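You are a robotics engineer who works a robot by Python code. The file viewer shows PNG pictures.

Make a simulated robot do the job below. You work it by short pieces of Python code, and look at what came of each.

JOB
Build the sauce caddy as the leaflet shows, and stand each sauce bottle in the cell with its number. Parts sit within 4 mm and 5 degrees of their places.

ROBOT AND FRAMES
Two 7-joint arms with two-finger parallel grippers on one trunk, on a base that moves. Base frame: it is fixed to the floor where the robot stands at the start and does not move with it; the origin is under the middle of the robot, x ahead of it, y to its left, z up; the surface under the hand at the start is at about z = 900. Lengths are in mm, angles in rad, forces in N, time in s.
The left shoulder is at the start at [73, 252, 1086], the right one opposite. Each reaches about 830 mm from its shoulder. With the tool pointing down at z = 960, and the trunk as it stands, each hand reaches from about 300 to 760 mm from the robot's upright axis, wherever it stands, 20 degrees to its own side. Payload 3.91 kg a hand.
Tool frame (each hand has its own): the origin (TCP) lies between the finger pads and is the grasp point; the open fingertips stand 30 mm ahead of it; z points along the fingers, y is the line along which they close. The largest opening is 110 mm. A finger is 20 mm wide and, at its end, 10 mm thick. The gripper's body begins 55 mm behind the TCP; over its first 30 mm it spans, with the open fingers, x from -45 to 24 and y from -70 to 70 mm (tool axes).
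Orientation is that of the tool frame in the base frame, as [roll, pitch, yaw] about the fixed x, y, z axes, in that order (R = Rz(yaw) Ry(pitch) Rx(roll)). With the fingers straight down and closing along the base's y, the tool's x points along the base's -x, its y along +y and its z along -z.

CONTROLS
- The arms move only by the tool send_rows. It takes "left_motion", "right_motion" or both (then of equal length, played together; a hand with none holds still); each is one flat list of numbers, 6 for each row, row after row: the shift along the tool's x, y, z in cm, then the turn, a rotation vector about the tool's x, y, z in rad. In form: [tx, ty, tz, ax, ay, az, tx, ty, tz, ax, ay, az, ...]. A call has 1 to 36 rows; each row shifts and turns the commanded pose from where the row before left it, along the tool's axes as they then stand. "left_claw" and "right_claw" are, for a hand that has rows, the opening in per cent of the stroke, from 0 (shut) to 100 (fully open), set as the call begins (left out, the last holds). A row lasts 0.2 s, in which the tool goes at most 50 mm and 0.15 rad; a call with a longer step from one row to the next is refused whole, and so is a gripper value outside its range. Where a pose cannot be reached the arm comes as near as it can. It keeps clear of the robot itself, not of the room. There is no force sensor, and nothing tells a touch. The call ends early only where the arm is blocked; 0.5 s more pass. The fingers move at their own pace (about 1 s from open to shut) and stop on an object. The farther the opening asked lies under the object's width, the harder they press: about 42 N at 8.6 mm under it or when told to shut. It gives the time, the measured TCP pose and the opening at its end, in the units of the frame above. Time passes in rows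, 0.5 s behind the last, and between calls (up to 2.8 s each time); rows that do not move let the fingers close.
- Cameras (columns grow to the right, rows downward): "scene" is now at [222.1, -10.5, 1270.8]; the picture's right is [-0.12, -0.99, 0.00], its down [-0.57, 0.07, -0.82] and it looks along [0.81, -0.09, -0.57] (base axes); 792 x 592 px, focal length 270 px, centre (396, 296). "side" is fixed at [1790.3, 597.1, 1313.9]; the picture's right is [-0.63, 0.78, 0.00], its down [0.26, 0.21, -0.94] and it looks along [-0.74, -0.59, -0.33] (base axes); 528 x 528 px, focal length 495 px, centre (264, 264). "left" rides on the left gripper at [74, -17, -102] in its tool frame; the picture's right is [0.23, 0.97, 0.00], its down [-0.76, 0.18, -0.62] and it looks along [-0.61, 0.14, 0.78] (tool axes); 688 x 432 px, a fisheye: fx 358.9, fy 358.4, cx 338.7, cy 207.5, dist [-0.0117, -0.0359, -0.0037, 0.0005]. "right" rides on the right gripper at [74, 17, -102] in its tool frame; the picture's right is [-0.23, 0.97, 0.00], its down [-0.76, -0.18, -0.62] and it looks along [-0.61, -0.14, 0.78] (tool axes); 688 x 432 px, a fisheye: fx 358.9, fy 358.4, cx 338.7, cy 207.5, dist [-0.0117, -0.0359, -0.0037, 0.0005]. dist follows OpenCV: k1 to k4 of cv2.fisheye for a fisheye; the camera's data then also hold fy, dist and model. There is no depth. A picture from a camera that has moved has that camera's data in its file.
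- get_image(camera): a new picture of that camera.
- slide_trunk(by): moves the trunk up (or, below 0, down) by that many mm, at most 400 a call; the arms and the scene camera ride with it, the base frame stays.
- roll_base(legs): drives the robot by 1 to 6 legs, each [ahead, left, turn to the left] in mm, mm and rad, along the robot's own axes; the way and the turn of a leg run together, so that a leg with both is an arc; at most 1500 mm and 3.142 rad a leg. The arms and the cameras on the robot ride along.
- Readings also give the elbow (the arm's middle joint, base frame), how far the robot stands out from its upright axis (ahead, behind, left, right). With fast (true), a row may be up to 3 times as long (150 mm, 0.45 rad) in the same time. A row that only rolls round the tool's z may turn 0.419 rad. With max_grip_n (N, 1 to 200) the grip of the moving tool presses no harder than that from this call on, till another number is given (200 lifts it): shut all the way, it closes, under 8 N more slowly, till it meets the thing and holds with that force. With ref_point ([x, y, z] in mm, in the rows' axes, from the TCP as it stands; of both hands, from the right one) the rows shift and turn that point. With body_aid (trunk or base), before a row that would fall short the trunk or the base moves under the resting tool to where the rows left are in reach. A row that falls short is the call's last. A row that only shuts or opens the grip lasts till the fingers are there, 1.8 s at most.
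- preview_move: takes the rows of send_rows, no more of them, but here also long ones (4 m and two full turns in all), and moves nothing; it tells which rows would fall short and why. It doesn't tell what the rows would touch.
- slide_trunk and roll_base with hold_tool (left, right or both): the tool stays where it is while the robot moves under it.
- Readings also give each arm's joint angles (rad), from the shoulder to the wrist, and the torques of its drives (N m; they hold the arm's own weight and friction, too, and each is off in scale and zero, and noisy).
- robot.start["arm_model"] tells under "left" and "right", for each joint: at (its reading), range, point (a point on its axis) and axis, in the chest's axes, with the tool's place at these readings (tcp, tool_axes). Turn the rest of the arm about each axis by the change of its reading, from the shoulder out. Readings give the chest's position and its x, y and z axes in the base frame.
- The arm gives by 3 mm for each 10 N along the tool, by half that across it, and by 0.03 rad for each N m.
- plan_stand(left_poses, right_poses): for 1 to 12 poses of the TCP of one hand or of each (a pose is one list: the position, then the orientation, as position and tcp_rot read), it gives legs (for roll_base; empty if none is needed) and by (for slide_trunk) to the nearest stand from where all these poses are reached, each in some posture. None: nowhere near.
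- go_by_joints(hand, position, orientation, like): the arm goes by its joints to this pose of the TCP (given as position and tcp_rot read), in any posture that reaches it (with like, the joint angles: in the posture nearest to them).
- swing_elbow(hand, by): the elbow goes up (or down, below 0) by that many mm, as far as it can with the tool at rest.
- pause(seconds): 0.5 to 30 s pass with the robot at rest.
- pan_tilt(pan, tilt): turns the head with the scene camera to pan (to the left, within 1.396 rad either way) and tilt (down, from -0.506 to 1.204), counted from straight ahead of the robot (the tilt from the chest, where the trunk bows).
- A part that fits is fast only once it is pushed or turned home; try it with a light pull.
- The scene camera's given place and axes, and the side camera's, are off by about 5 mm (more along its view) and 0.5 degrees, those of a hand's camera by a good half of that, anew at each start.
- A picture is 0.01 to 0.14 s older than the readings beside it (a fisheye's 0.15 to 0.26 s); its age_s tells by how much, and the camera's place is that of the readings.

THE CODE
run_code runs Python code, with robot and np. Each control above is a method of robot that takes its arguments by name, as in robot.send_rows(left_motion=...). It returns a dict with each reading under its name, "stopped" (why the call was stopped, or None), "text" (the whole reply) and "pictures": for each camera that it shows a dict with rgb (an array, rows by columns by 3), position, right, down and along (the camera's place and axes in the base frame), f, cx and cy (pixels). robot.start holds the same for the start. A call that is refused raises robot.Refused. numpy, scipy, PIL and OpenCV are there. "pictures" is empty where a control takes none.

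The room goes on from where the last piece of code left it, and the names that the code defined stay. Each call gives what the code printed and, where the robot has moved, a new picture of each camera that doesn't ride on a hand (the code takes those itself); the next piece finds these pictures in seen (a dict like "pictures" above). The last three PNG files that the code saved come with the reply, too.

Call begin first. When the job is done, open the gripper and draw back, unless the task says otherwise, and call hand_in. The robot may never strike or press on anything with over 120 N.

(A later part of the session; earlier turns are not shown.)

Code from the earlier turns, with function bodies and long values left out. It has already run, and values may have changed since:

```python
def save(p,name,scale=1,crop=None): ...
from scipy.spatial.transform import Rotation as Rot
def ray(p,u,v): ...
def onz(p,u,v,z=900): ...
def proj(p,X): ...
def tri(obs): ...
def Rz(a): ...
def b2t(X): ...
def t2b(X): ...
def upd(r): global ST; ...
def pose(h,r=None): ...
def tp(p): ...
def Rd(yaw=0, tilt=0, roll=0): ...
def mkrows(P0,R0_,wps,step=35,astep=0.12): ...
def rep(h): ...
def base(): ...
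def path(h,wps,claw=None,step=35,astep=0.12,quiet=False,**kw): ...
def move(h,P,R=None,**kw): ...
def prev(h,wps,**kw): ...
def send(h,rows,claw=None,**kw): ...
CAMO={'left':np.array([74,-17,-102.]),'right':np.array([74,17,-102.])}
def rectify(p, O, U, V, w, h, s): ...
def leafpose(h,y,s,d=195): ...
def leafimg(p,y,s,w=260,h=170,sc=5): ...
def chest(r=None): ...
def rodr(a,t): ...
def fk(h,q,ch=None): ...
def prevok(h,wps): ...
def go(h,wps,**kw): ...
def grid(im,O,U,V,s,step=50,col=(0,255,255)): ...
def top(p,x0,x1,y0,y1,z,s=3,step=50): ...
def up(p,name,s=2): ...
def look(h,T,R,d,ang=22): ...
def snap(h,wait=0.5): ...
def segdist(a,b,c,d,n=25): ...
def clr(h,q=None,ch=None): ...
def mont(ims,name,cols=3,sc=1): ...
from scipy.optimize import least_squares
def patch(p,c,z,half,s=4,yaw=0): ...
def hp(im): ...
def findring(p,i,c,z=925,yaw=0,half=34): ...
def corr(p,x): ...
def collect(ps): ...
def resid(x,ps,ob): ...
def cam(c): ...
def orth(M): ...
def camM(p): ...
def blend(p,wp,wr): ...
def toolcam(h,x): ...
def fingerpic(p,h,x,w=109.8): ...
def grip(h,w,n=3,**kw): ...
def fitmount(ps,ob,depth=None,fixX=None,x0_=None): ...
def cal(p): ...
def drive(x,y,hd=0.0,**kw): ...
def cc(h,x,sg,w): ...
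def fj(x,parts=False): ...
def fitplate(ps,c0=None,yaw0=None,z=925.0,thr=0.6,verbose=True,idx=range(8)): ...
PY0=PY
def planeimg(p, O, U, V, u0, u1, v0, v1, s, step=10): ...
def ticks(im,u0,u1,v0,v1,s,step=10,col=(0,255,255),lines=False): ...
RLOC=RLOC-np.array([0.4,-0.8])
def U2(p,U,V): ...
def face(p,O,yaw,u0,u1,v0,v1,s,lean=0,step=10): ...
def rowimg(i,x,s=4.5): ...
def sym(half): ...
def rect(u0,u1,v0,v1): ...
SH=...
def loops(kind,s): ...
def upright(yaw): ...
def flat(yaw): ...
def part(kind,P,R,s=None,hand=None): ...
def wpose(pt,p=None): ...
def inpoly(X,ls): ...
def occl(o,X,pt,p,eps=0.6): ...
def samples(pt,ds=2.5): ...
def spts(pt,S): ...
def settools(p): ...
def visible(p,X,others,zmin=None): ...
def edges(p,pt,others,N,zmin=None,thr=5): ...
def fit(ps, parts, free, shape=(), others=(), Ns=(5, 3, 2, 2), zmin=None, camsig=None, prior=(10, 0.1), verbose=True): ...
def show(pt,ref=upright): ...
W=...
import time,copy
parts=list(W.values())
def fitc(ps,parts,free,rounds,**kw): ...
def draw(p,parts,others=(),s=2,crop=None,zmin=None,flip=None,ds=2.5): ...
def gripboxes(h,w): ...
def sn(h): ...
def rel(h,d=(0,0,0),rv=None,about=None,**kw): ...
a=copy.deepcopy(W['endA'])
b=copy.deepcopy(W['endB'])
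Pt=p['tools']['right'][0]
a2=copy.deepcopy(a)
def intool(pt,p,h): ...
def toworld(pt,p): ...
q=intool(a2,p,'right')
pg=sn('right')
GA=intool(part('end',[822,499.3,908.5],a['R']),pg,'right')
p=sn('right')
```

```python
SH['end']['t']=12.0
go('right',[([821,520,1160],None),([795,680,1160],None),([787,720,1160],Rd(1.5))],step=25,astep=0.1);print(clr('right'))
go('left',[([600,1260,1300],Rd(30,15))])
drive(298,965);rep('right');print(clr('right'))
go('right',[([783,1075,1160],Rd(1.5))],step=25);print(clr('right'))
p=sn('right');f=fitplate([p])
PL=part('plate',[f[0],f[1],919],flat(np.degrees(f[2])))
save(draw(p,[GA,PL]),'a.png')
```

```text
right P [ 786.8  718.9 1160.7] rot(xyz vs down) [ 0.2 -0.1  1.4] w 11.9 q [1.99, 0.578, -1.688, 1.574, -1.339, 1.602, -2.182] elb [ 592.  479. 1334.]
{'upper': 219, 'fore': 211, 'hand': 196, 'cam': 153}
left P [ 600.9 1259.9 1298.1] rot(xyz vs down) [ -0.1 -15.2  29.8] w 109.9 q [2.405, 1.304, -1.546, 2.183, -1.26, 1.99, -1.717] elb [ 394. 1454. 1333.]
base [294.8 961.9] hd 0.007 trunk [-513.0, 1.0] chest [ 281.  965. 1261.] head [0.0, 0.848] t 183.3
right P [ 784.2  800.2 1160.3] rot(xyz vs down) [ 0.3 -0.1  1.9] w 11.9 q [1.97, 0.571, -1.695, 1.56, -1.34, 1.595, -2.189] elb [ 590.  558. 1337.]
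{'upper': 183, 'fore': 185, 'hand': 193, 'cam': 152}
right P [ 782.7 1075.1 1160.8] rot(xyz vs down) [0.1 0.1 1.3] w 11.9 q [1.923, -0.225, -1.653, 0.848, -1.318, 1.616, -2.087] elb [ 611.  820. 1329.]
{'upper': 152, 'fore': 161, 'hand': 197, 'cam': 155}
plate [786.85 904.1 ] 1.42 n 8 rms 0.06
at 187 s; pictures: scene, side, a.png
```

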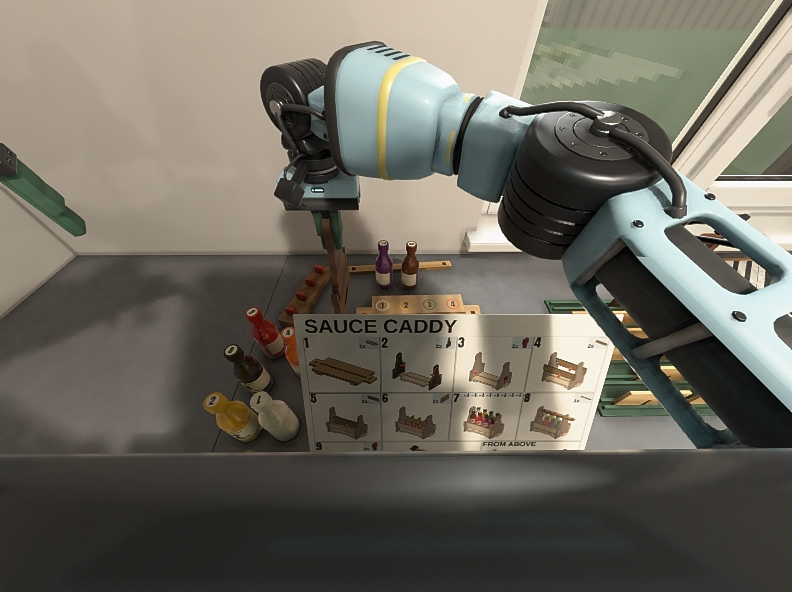

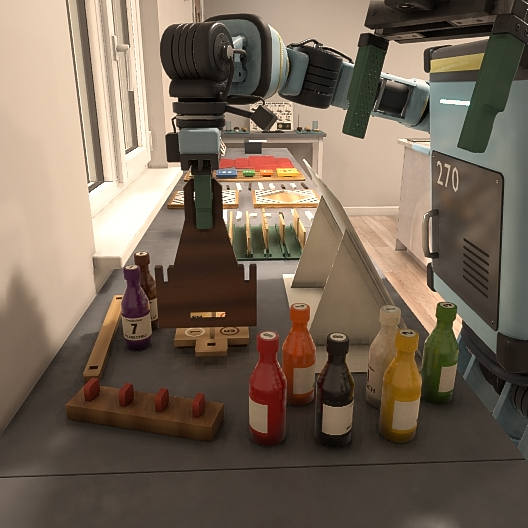

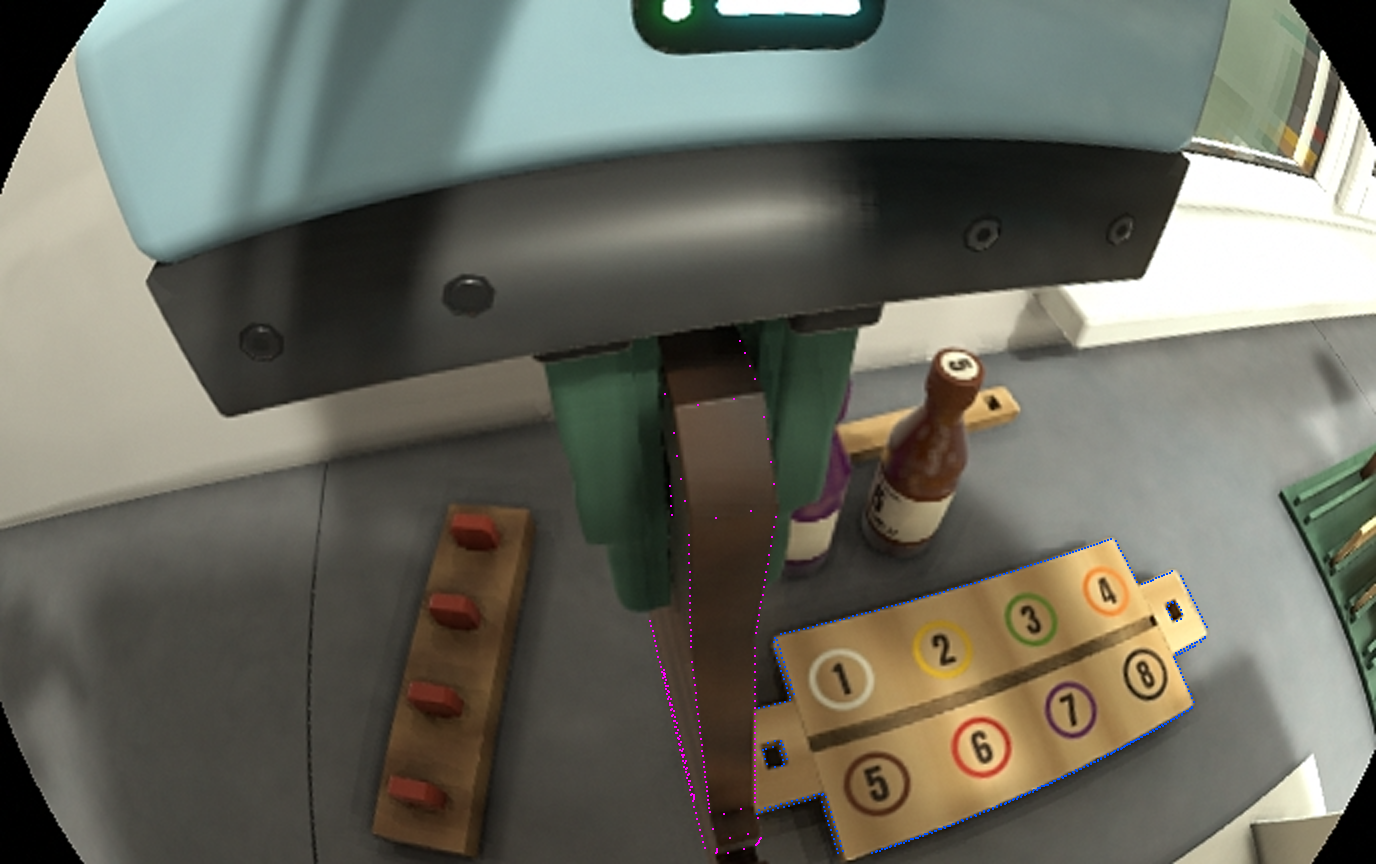

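```python
r=upd(robot.swing_elbow(hand='right',by=30));rep('right')
def ploc(pt,PL,p=None):
    P,R=wpose(pt,p);Pl=PL['R'].T@(P-PL['P']);Pl[2]=P[2];return Pl,PL['R'].T@R
def pw(PL,u,v,z): 
    X=PL['P']+PL['R']@[u,v,0];X[2]=z;return X
def goal_tool(G,P,R):
    Rt=R@G['R'].T;return P-Rt@G['P'],Rt
def servo(h,p,G,P,R,**kw):
    Pt,Rt=goal_tool(G,P,R);Pc,Rc=p['tools'][h]
    rv=np.degrees(Rot.from_matrix(Rt@Rc.T).as_rotvec());print('servo d',(Pt-Pc).round(2),'rv',rv.round(2))
    return rel(h,Pt-Pc,rv,**kw)
py=lambda: np.degrees(np.arctan2(PL['R'][0,0],-PL['R'][1,0]))
p=sn('right')
servo('right',p,GA,pw(PL,-166,0,906),upright(py()+90),step=12);print(clr('right'))
RL=Rd(90,-62);Pc=np.array([835,1295,1140.]);PLo=Pc-RL@CAMO['left'];print(PLo,PLo-190*RL[:,2])
go('left',[([760,1330,1220],Rd(70,-20)),(PLo+[0,30,60],RL),(PLo,RL)])
pl=sn('left');p=sn('right')
save(draw(pl,[GA,PL]),'a.png')
```

```text
right P [ 782.5 1074.9 1160.7] rot(xyz vs down) [0.1 0.1 1.3] w 11.9 q [2.021, -0.246, -1.864, 0.845, -1.086, 1.515, -2.129] elb [ 602.  825. 1353.]
servo d [ -0.29  -4.53 -71.34] rv [0.05 0.19 0.06]
right P [ 782.4 1069.9 1088.1] rot(xyz vs down) [0.1 0.1 1.3] w 11.9 q [1.929, -0.22, -1.943, 0.934, -1.127, 1.381, -2.091] elb [ 614.  813. 1324.]
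{'upper': 148, 'fore': 157, 'hand': 198, 'cam': 126}
[ 818.   1239.68 1026.78] [ 818.   1407.44 1115.98]
left P [ 819.7 1240.  1026.4] rot(xyz vs down) [-0.5 62.1 89.5] w 109.9 q [1.429, 0.876, -1.569, 1.133, -0.503, 1.223, -1.693] elb [ 524. 1455. 1195.]
at 195 s; pictures: scene, side, a.png
```

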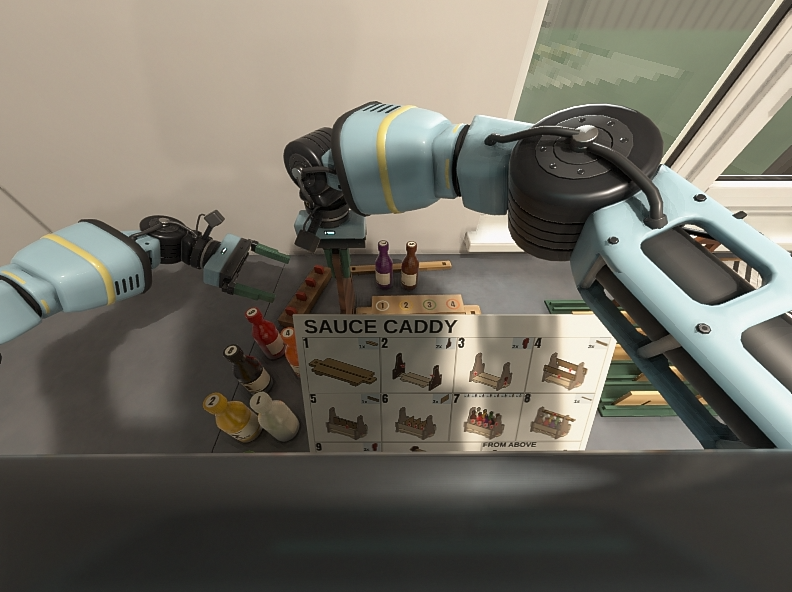

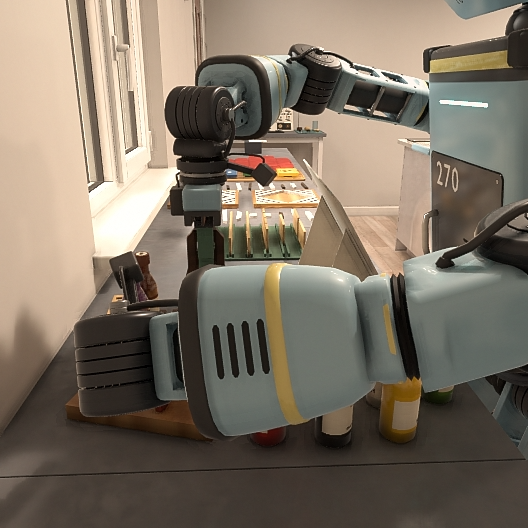

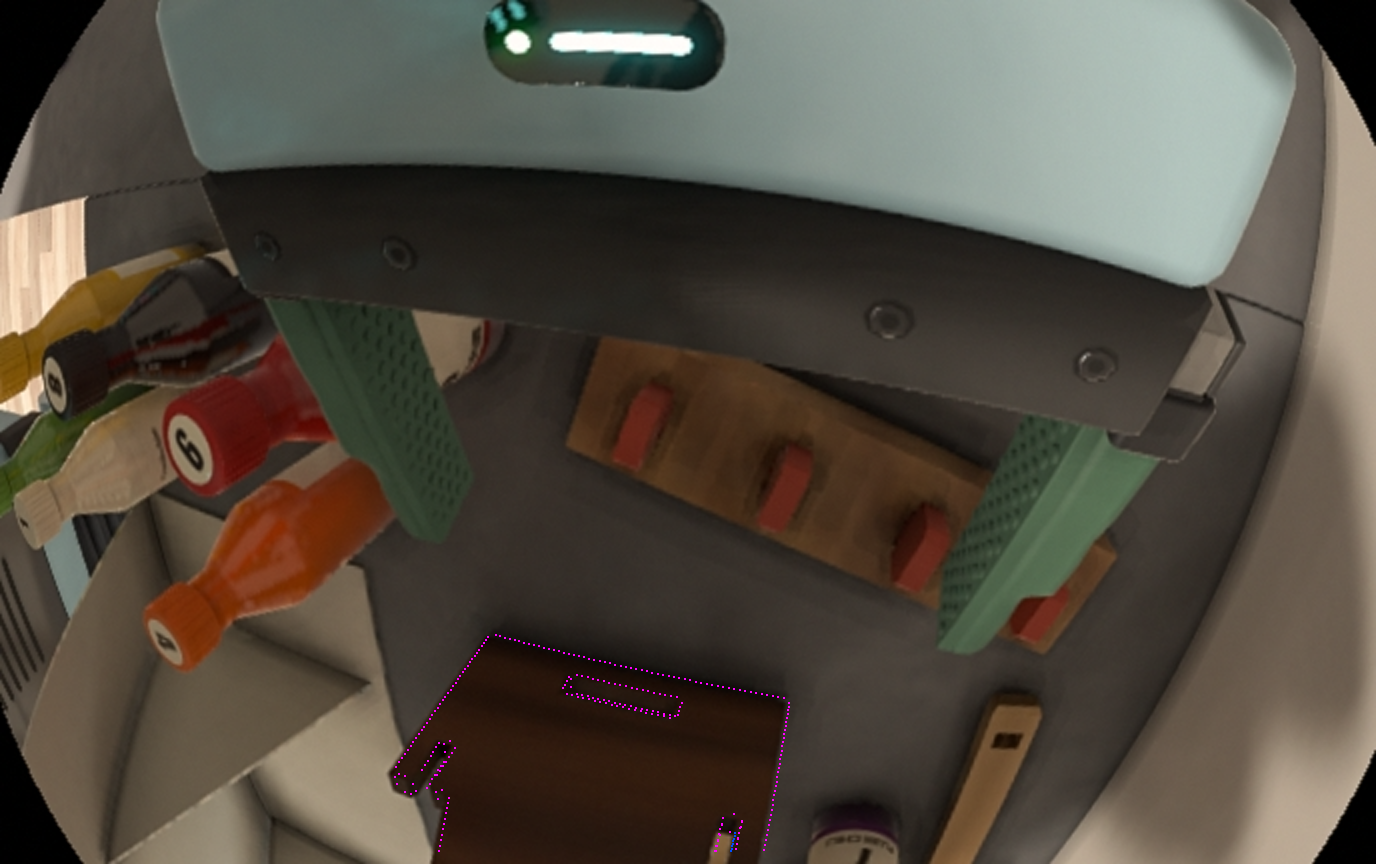

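```python
def pnp(p,PLg,thr=0.6,tilt=True,verbose=True):
    # plate pose from the rings in one picture
    c0=PLg['P'][:2];yaw0=np.arctan2(PLg['R'][0,0],-PLg['R'][1,0]);A=[];B=[]
    for i in range(8):
        c=c0+Rz(yaw0)[:2,:2]@RLOC[i]
        uv,m=findring(p,i,c,925,yaw0-PY0)
        if uv is not None and m>thr: A.append(np.r_[RLOC[i],0]);B.append(uv)
    A=np.array(A);B=np.array(B)
    if len(A)<3: print('rings only',len(A));return None
    def f(x):
        R=Rot.from_rotvec(np.r_[x[4:6],0]).as_matrix()@Rz(x[3]);return np.r_[(proj(p,A@R.T+x[:3])-B).ravel()/0.12,x[4:6]/0.0015,(x[2]-925)/1.0]
    s=least_squares(f,np.r_[c0,925,yaw0,0,0],x_scale=[1,1,1,.01,.01,.01]);x=s.x
    if verbose: print('pnp',x[:3].round(2),'yaw',np.degrees(x[3:]).round(2),'n',len(A),'rms',(np.sqrt(np.mean(s.fun[:-3]**2))*.12).round(2))
    return part('plate',x[:3]-[0,0,6],flat(np.degrees(x[3])))
def relrep(G,p,PL):
    Pl,Rl=ploc(G,PL,p);Pl[2]-=PL['P'][2]-919;u=Rl[:,0]
    print('in plate frame: u,v,z',Pl.round(2),'| yaw %.2f  uz %.2f  lean %.2f'%(np.degrees(np.arctan2(u[1],u[0])),np.degrees(np.arcsin(u[2])),np.degrees(np.arcsin(Rl[2,2]))));return Pl
PL=pnp(p,PL);relrep(GA,p,PL)
servo('right',p,GA,pw(PL,-162,0,PL['P'][2]-19+0.5),upright(py()+90),step=3)
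p1=sn('right');PL=pnp(p1,PL);relrep(GA,p1,PL);l1=sn('left')
grip('right',17,4);p2=sn('right');l2=sn('left')
print(grip('right',0,5));p3=sn('right');l3=sn('left');PL=pnp(p3,PL);relrep(GA,p3,PL)
for l in(l1,l2,l3):
    q=toworld(GA,l1);fit([l],[q],['uv'],Ns=(3,2),verbose=False);print(l['position']-q['P'])
for pp in(p1,p2,p3):
    q=dict(GA);fit([pp],[q],['uvnb'],Ns=(3,2),verbose=False,prior=(1,0.01));print(q['P'])
mont([np.clip(l['rgb'][:130,280:500][::-1,::-1]*2.5,0,255).astype(np.uint8) for l in(l1,l2,l3)],'a.png',1,3)
```

```text
pnp [786.64 904.05 924.19] yaw [ 1.4   0.   -0.05] n 8 rms 0.04
in plate frame: u,v,z [-165.93    0.72  905.1 ] | yaw 89.95  uz 0.22  lean 0.05
servo d [ 0.1 -4.1 -4.6] rv [0.05 0.23 0.05]
right P [ 781.8 1065.7 1084. ] rot(xyz vs down) [0.1 0.5 1.3] w 11.9 q [1.93, -0.208, -1.943, 0.949, -1.127, 1.379, -2.089] elb [ 618.  811. 1321.]
pnp [786.13 904.2  924.42] yaw [ 1.4  -0.02 -0.03] n 8 rms 0.04
in plate frame: u,v,z [-161.82   -1.34  900.91] | yaw 89.97  uz -0.32  lean 0.08
11.7
pnp [786.42 903.48 924.6 ] yaw [ 1.39 -0.02 -0.04] n 8 rms 0.04
in plate frame: u,v,z [-161.73   -1.09  901.01] | yaw 90.27  uz -0.25  lean 0.08
[ 56.22 233.76 242.82]
[ 56.31 233.75 243.16]
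[ 56.31 233.75 243.21]
[ -1.41  -0.56 182.98]
[ -0.71  -0.34 183.87]
[ -0.54  -0.59 182.97]
at 201 s; pictures: scene, side, a.png
```

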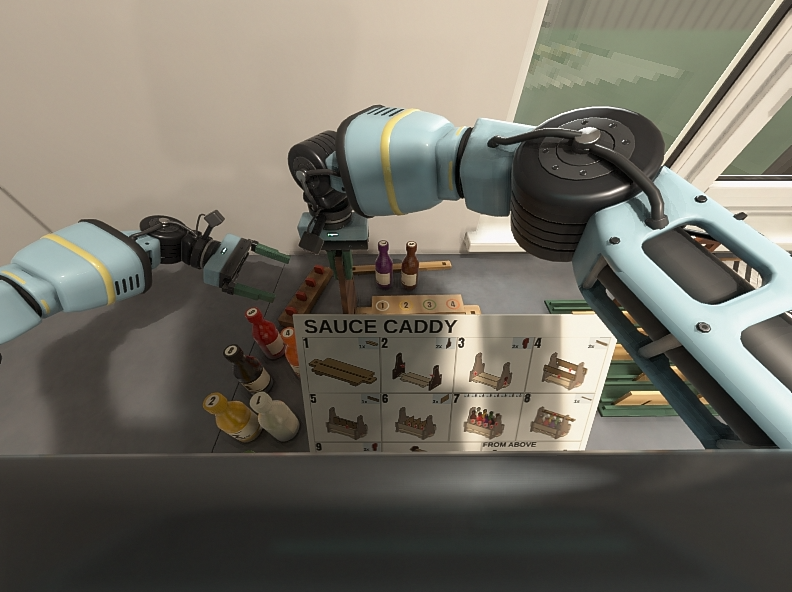

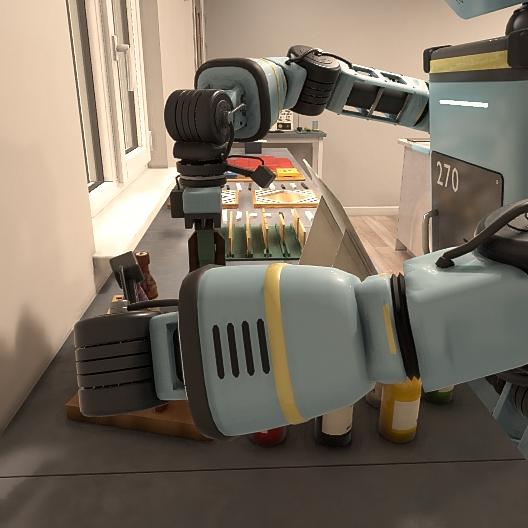

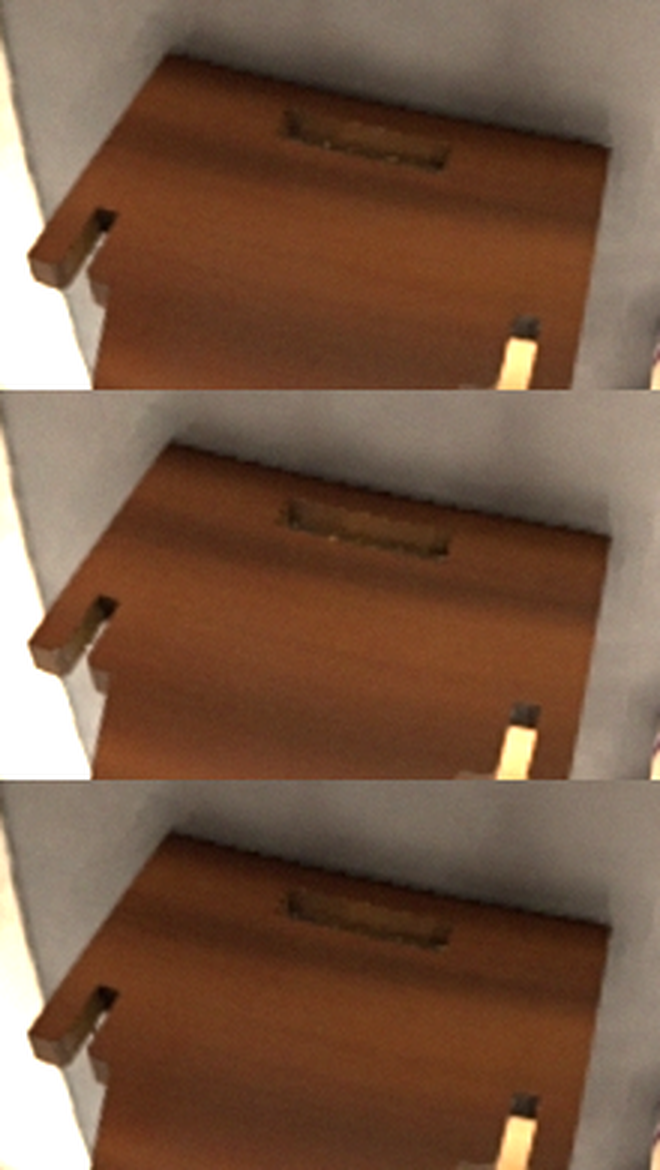

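```python
def prel(h,du=0,dv=0,dz=0,**kw): return rel(h,PL['R']@[du,dv,dz],**kw)
prel('right',2,1.1,0.1,step=1,quiet=True)
p=sn('right');PL=pnp(p,PL);relrep(GA,p,PL)
prel('right',12,0,0,step=1.5,quiet=True)
p=sn('right');PL=pnp(p,PL);relrep(GA,p,PL);l=sn('left')
def bright(im,g=2.5): return np.clip(im.astype(np.float32)*g,0,255).astype(np.uint8)
save(bright(l['rgb'][:130,280:500][::-1,::-1]),'a.png',4);save(draw(p,[GA,PL],s=3,crop=(100,0,450,200)),'b.png')
```

```text
pnp [786.23 904.25 925.06] yaw [ 1.44 -0.02 -0.03] n 8 rms 0.03
in plate frame: u,v,z [-160.03   -0.2   901.08] | yaw 90.27  uz -0.30  lean -0.00
pnp [786.72 902.69 925.37] yaw [ 1.46 -0.02 -0.03] n 8 rms 0.04
in plate frame: u,v,z [-148.69    0.25  901.2 ] | yaw 90.33  uz -0.29  lean -0.12
at 205 s; pictures: scene, side, a.png, b.png
```

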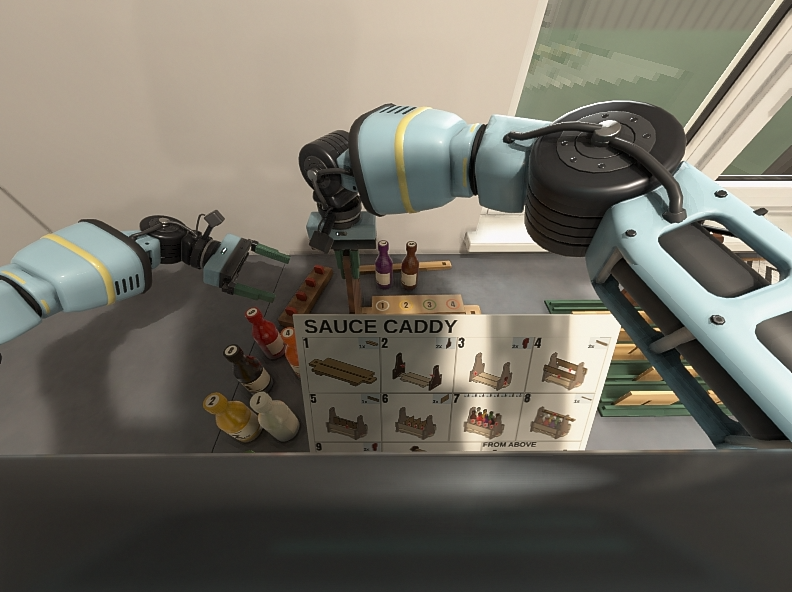

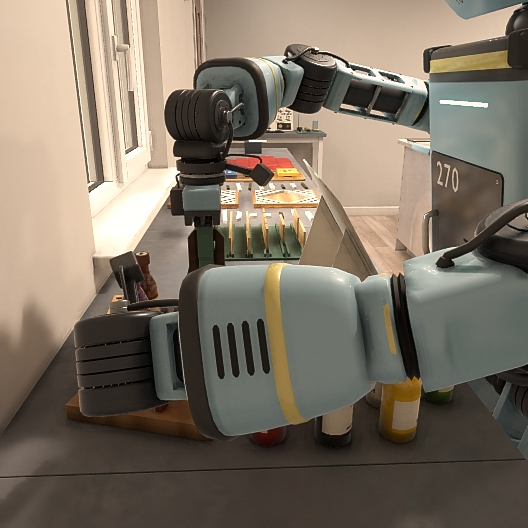

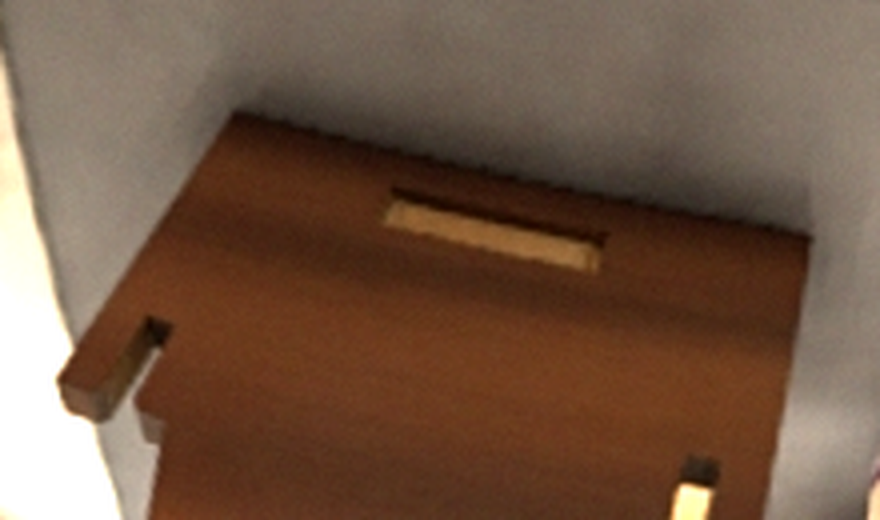

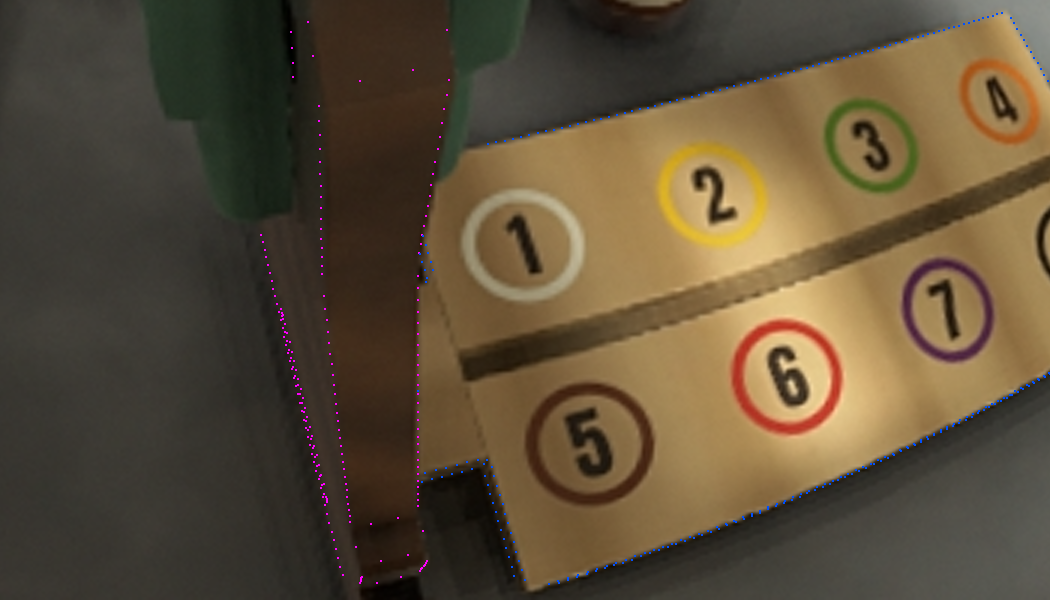

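```python
prel('right',25,0,0,step=2.5,quiet=True)
p=sn('right');PL=pnp(p,PL);u=relrep(GA,p,PL)[0]
prel('right',-119.5-u+1.0,0,0,step=1,quiet=True)
p=sn('right');PL=pnp(p,PL);relrep(GA,p,PL);l=sn('left')
save(bright(l['rgb'][:130,280:500][::-1,::-1]),'a.png',4);save(draw(p,[GA,PL],s=3,crop=(100,0,450,200)),'b.png')
```

```text
pnp [786.93 905.99 924.13] yaw [ 1.5  -0.07 -0.04] n 8 rms 0.06
in plate frame: u,v,z [-122.57   -0.2   901.99] | yaw 90.18  uz -0.24  lean 0.17
pnp [786.79 904.22 924.31] yaw [ 1.52 -0.02 -0.03] n 7 rms 0.04
in plate frame: u,v,z [-119.88   -0.07  901.21] | yaw 90.27  uz -0.28  lean -0.13
at 211 s; pictures: scene, side, a.png, b.png
```

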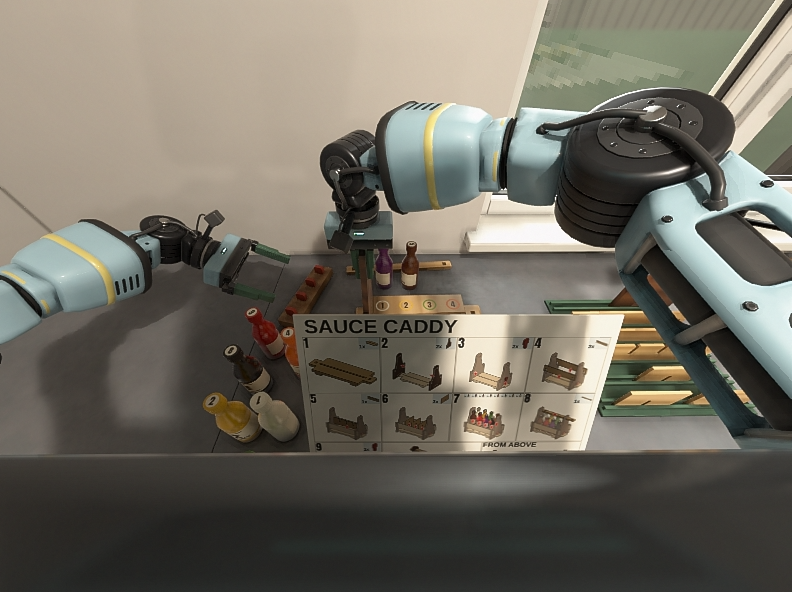

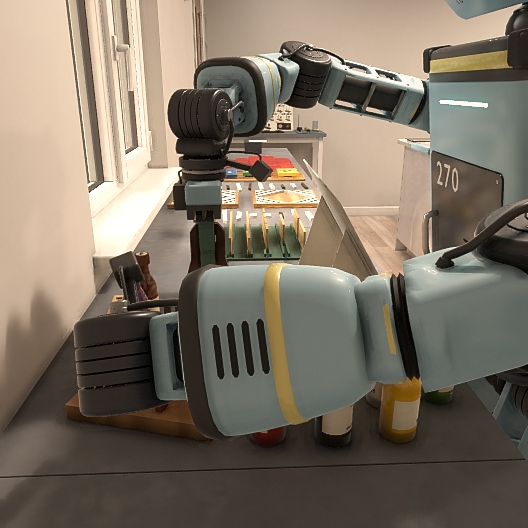

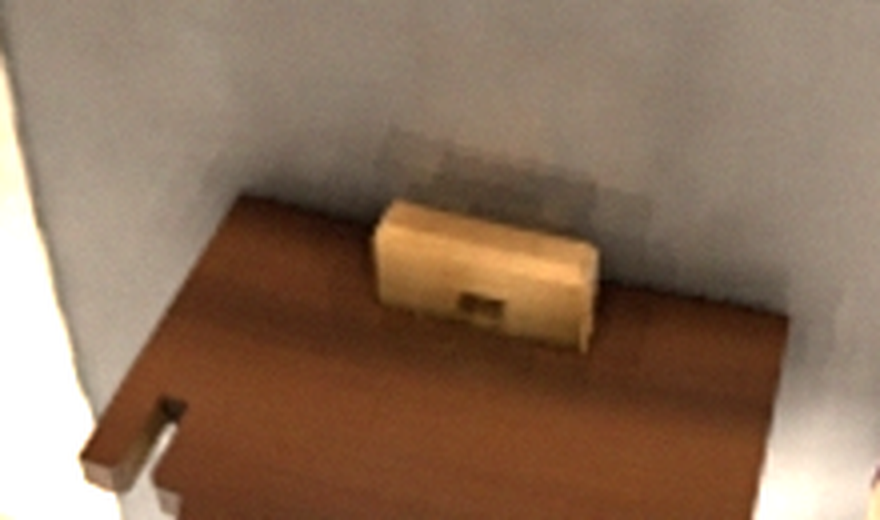

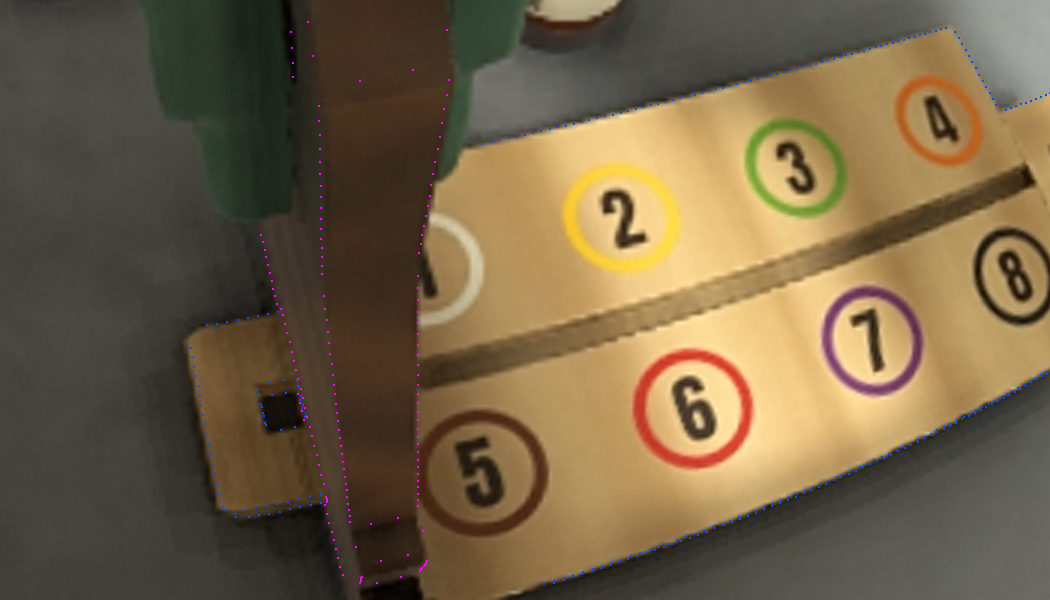

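```python
l0=l
prel('right',1.2,0,0,step=0.6,quiet=True)
p=sn('right');PL=pnp(p,PL);relrep(GA,p,PL)
grip('right',24,4)
rel('right',[0,0,85],step=12,claw=30)
l=sn('left');p=sn('right');PL=pnp(p,PL)
EA=part('end',pw(PL,-119.5,0,PL['P'][2]-19),upright(py()+90))
fit([p],[EA],['unab'],others=[PL],Ns=(4,3,2),prior=(2,0.02));relrep(EA,p,PL)
mont([bright(q['rgb'][:130,280:500][::-1,::-1]) for q in(l0,l)],'a.png',1,3);save(draw(p,[EA,PL],s=3,crop=(100,0,450,200)),'b.png')
```

```text
pnp [787.36 903.16 924.75] yaw [ 1.33 -0.01 -0.04] n 7 rms 0.05
in plate frame: u,v,z [-119.75   -0.17  901.6 ] | yaw 90.37  uz -0.26  lean -0.07
right P [ 783.2 1022.5 1169.2] rot(xyz vs down) [0.3 0.5 1.6] w 33.0 q [2.077, -0.073, -1.881, 1.056, -1.063, 1.484, -2.117] elb [ 612.  768. 1376.]
pnp [785.31 902.82 923.18] yaw [ 1.25 -0.02  0.  ] n 8 rms 0.05
fit n 275 med|r| 0.26 inl 0.94 sd [0.29 0.18 0.1  0.2 ]
in plate frame: u,v,z [-119.97    0.16  900.  ] | yaw 89.94  uz -0.00  lean 0.05
at 217 s; pictures: scene, side, a.png, b.png
```

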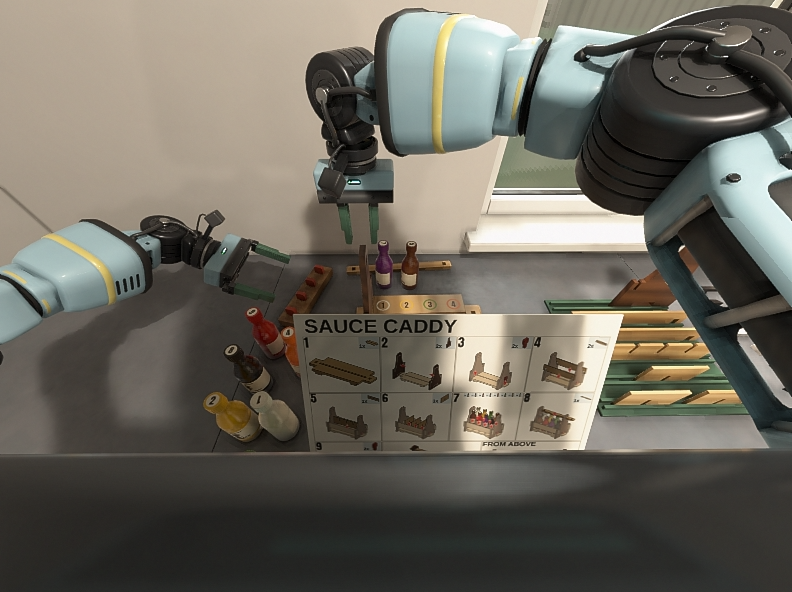

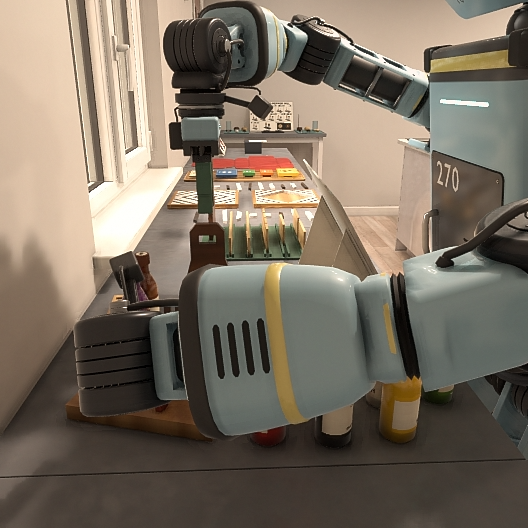

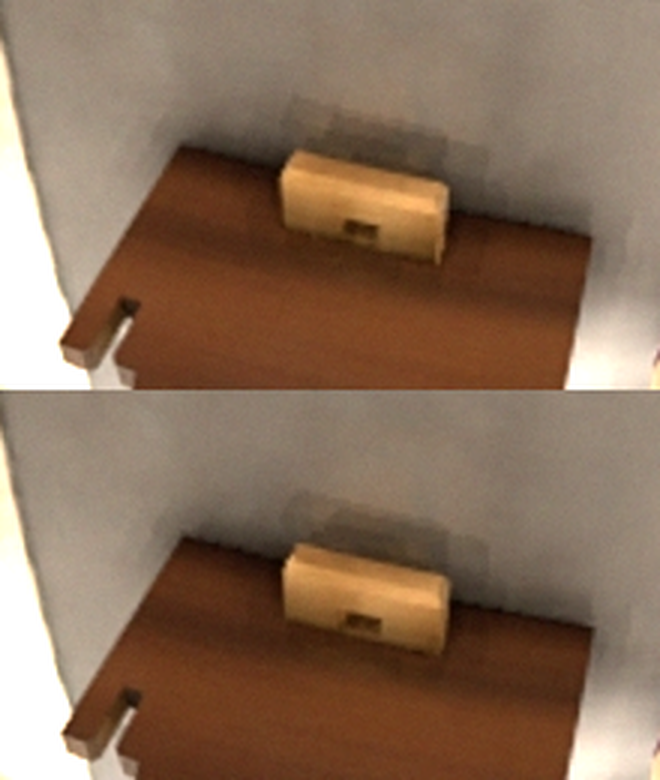

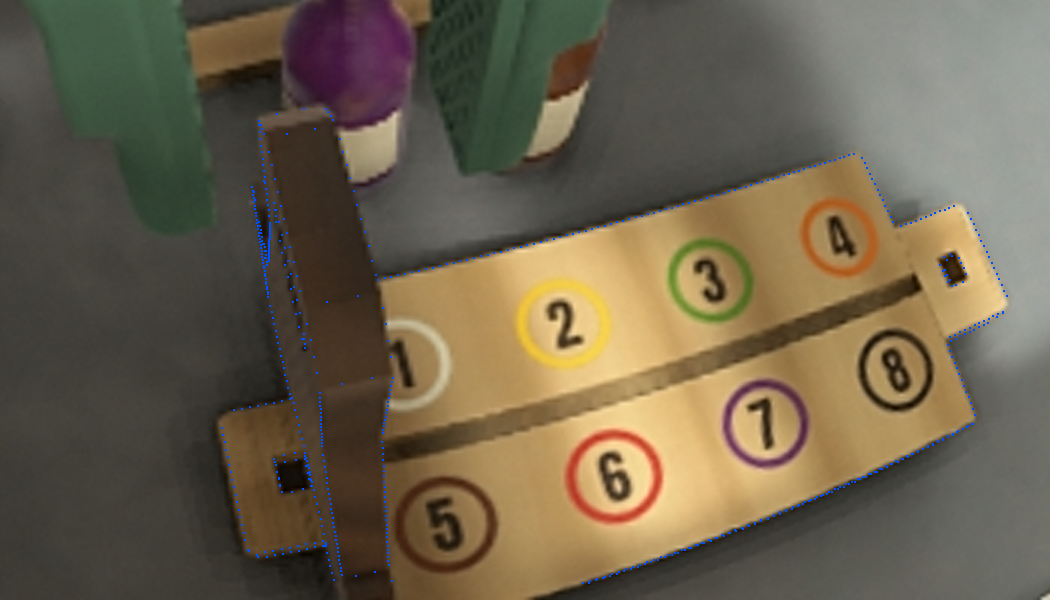

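```python
go('left',[(PLo+[0,40,90],RL),([740,1330,1250],Rd(60,-15)),([620,1280,1300],Rd(30,10))])
go('right',[([783,1000,1230],None),([760,700,1240],Rd(-45,0))])
drive(298,830)
go('right',[([823,346,1190],Rd(-89.4,0))],claw=45)
p=sn('right');b=copy.deepcopy(W['endB'])
fit([p],[b],['un'],others=parts[2:],zmin=921,Ns=(6,3,2));show(b);print(p['tools']['right'][0])
save(draw(p,[b],zmin=921),'a.png')
```

```text
left P [ 619.7 1281.2 1300.6] rot(xyz vs down) [  0.3 -10.1  30.1] w 109.9 q [2.332, 1.107, -1.532, 2.091, -1.187, 1.937, -1.592] elb [ 440. 1500. 1363.]
right P [ 762.2  698.8 1243.8] rot(xyz vs down) [ -0.1  -0.4 -45. ] w 33.0 q [2.36, 0.724, -2.061, 1.581, -1.087, 1.571, -1.62] elb [ 516.  512. 1420.]
base [302.7 826.7] hd 0.002 trunk [-517.0, -3.0] chest [ 280.  830. 1264.] head [0.0, 0.848] t 226.1
right P [ 822.5  346.5 1190.3] rot(xyz vs down) [  0.    0.3 -89.5] w 49.9 q [2.251, 0.869, -2.169, 1.077, -1.189, 1.59, -1.473] elb [ 513.  339. 1362.]
fit n 273 med|r| 0.4 inl 0.81 sd [0.27 0.07]
end P [824.15 347.72 908.5 ] yaw 0.66 u_z(deg) -0.00 lean 0.21
[ 822.66  346.77 1190.03]
at 228 s; pictures: scene, side, a.png
```

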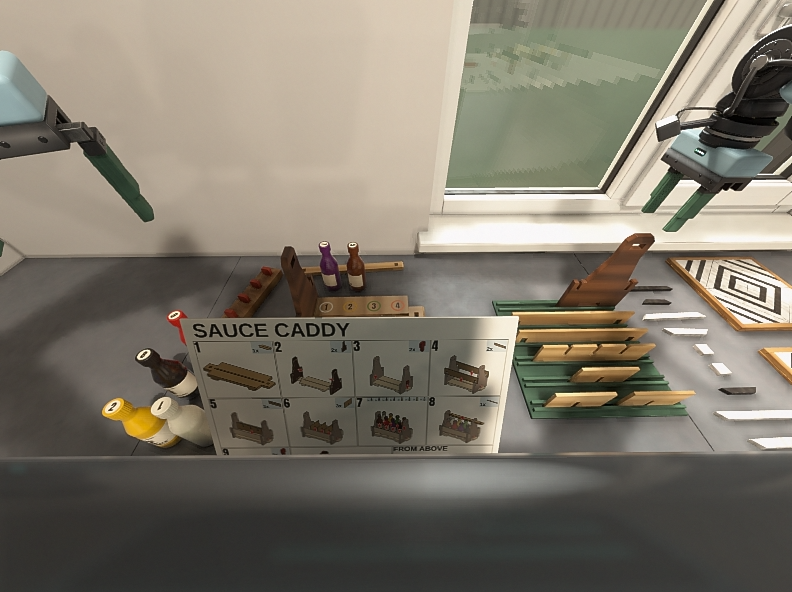

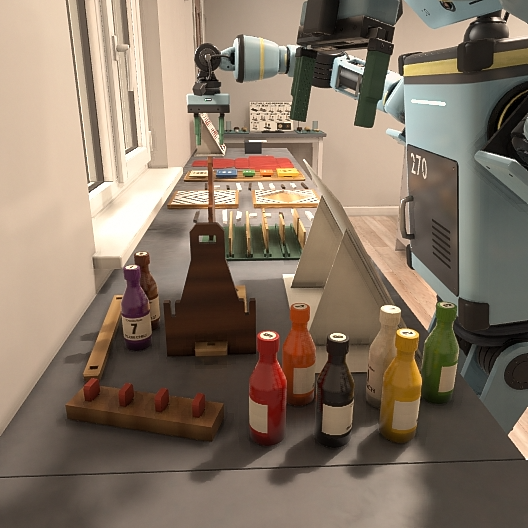

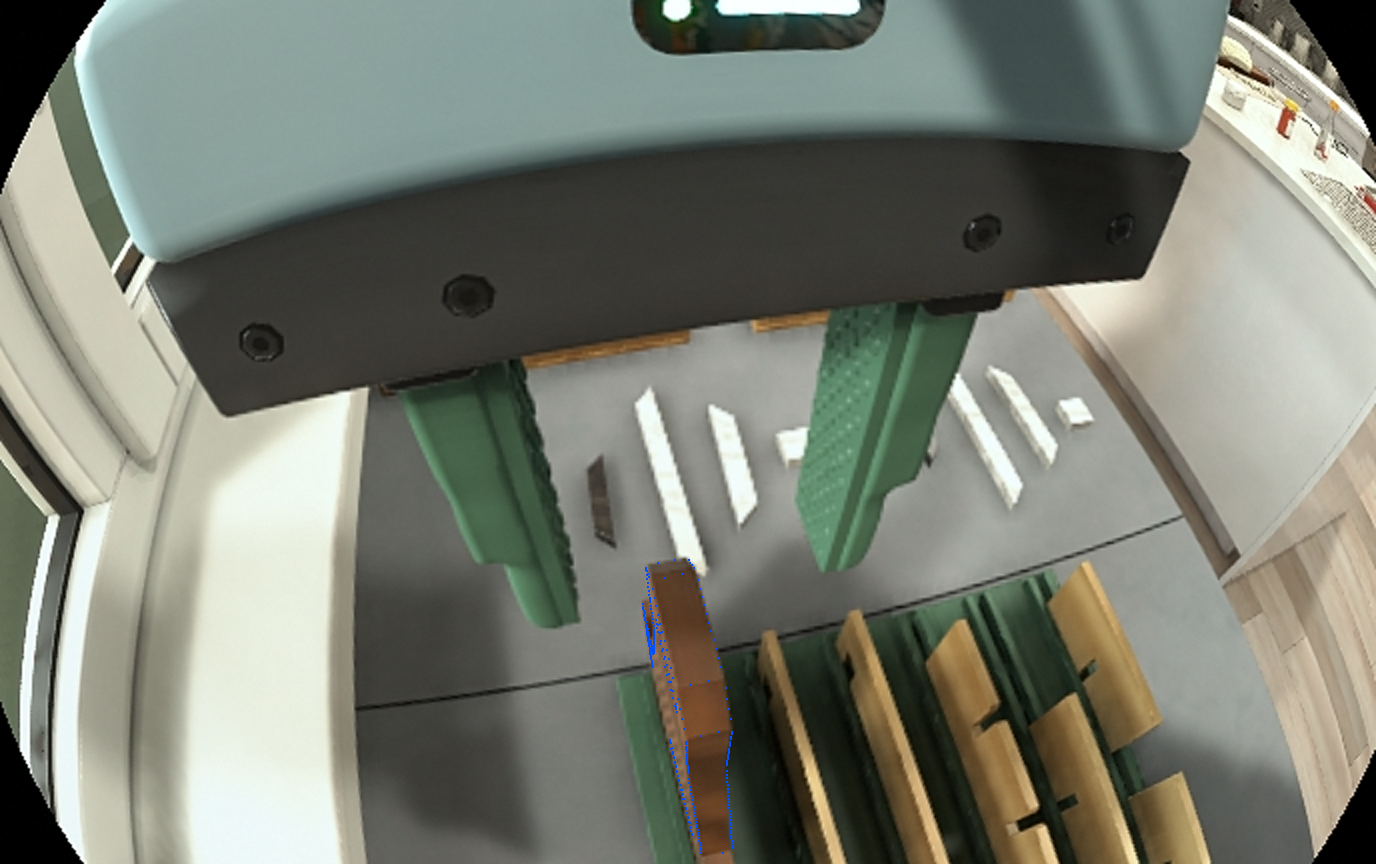

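```python
Pt=p['tools']['right'][0]
rel('right',np.array([824.9,347.5,1091.5])-Pt,step=15,claw=30)
print(grip('right',0,6))
pg=sn('right');GB=intool(b,pg,'right');print(GB['P'],pg['tools']['right'][0])
rel('right',[0,0,68],step=8)
p=sn('right');q=dict(GB);fit([p],[q],['unb'],Ns=(3,2),prior=(1,0.01));print(q['P'],q['R'][:,1]*100)
go('right',[([815,520,1160],None),([795,660,1160],Rd(-30)),([791,720,1160],Rd(1.3))],step=25,astep=0.1);print(clr('right'))
p=sn('right');PL=pnp(p,PL);relrep(GB,p,PL)
save(draw(p,[GB,PL]),'a.png')
```

```text
right P [ 825.   349.1 1091. ] rot(xyz vs down) [  0.1   0.2 -89.3] w 33.1 q [2.086, 0.911, -2.168, 1.159, -1.237, 1.4, -1.433] elb [ 522.  329. 1323.]
11.8
[ -1.75  -0.22 182.35] [ 824.61  348.82 1090.85]
right P [ 826.3  349.6 1159.5] rot(xyz vs down) [ -0.    0.1 -89.4] w 11.8 q [2.182, 0.89, -2.126, 1.112, -1.229, 1.545, -1.447] elb [ 518.  337. 1347.]
fit n 214 med|r| 0.34 inl 0.75 sd [0.22 0.08 0.27]
[ -2.25  -0.39 182.35] [   0.36    0.22 -100.  ]
right P [ 790.3  718.9 1157. ] rot(xyz vs down) [-0.3  0.2  1.3] w 11.8 q [2.093, 0.401, -1.855, 1.482, -1.211, 1.485, -2.154] elb [ 605.  474. 1363.]
{'upper': 245, 'fore': 229, 'hand': 197, 'cam': 155}
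pnp [787.34 904.26 924.05] yaw [ 1.33 -0.01  0.  ] n 4 rms 0.03
in plate frame: u,v,z [186.7    0.28 975.41] | yaw 89.95  uz 0.10  lean 0.35
at 241 s; pictures: scene, side, a.png
```

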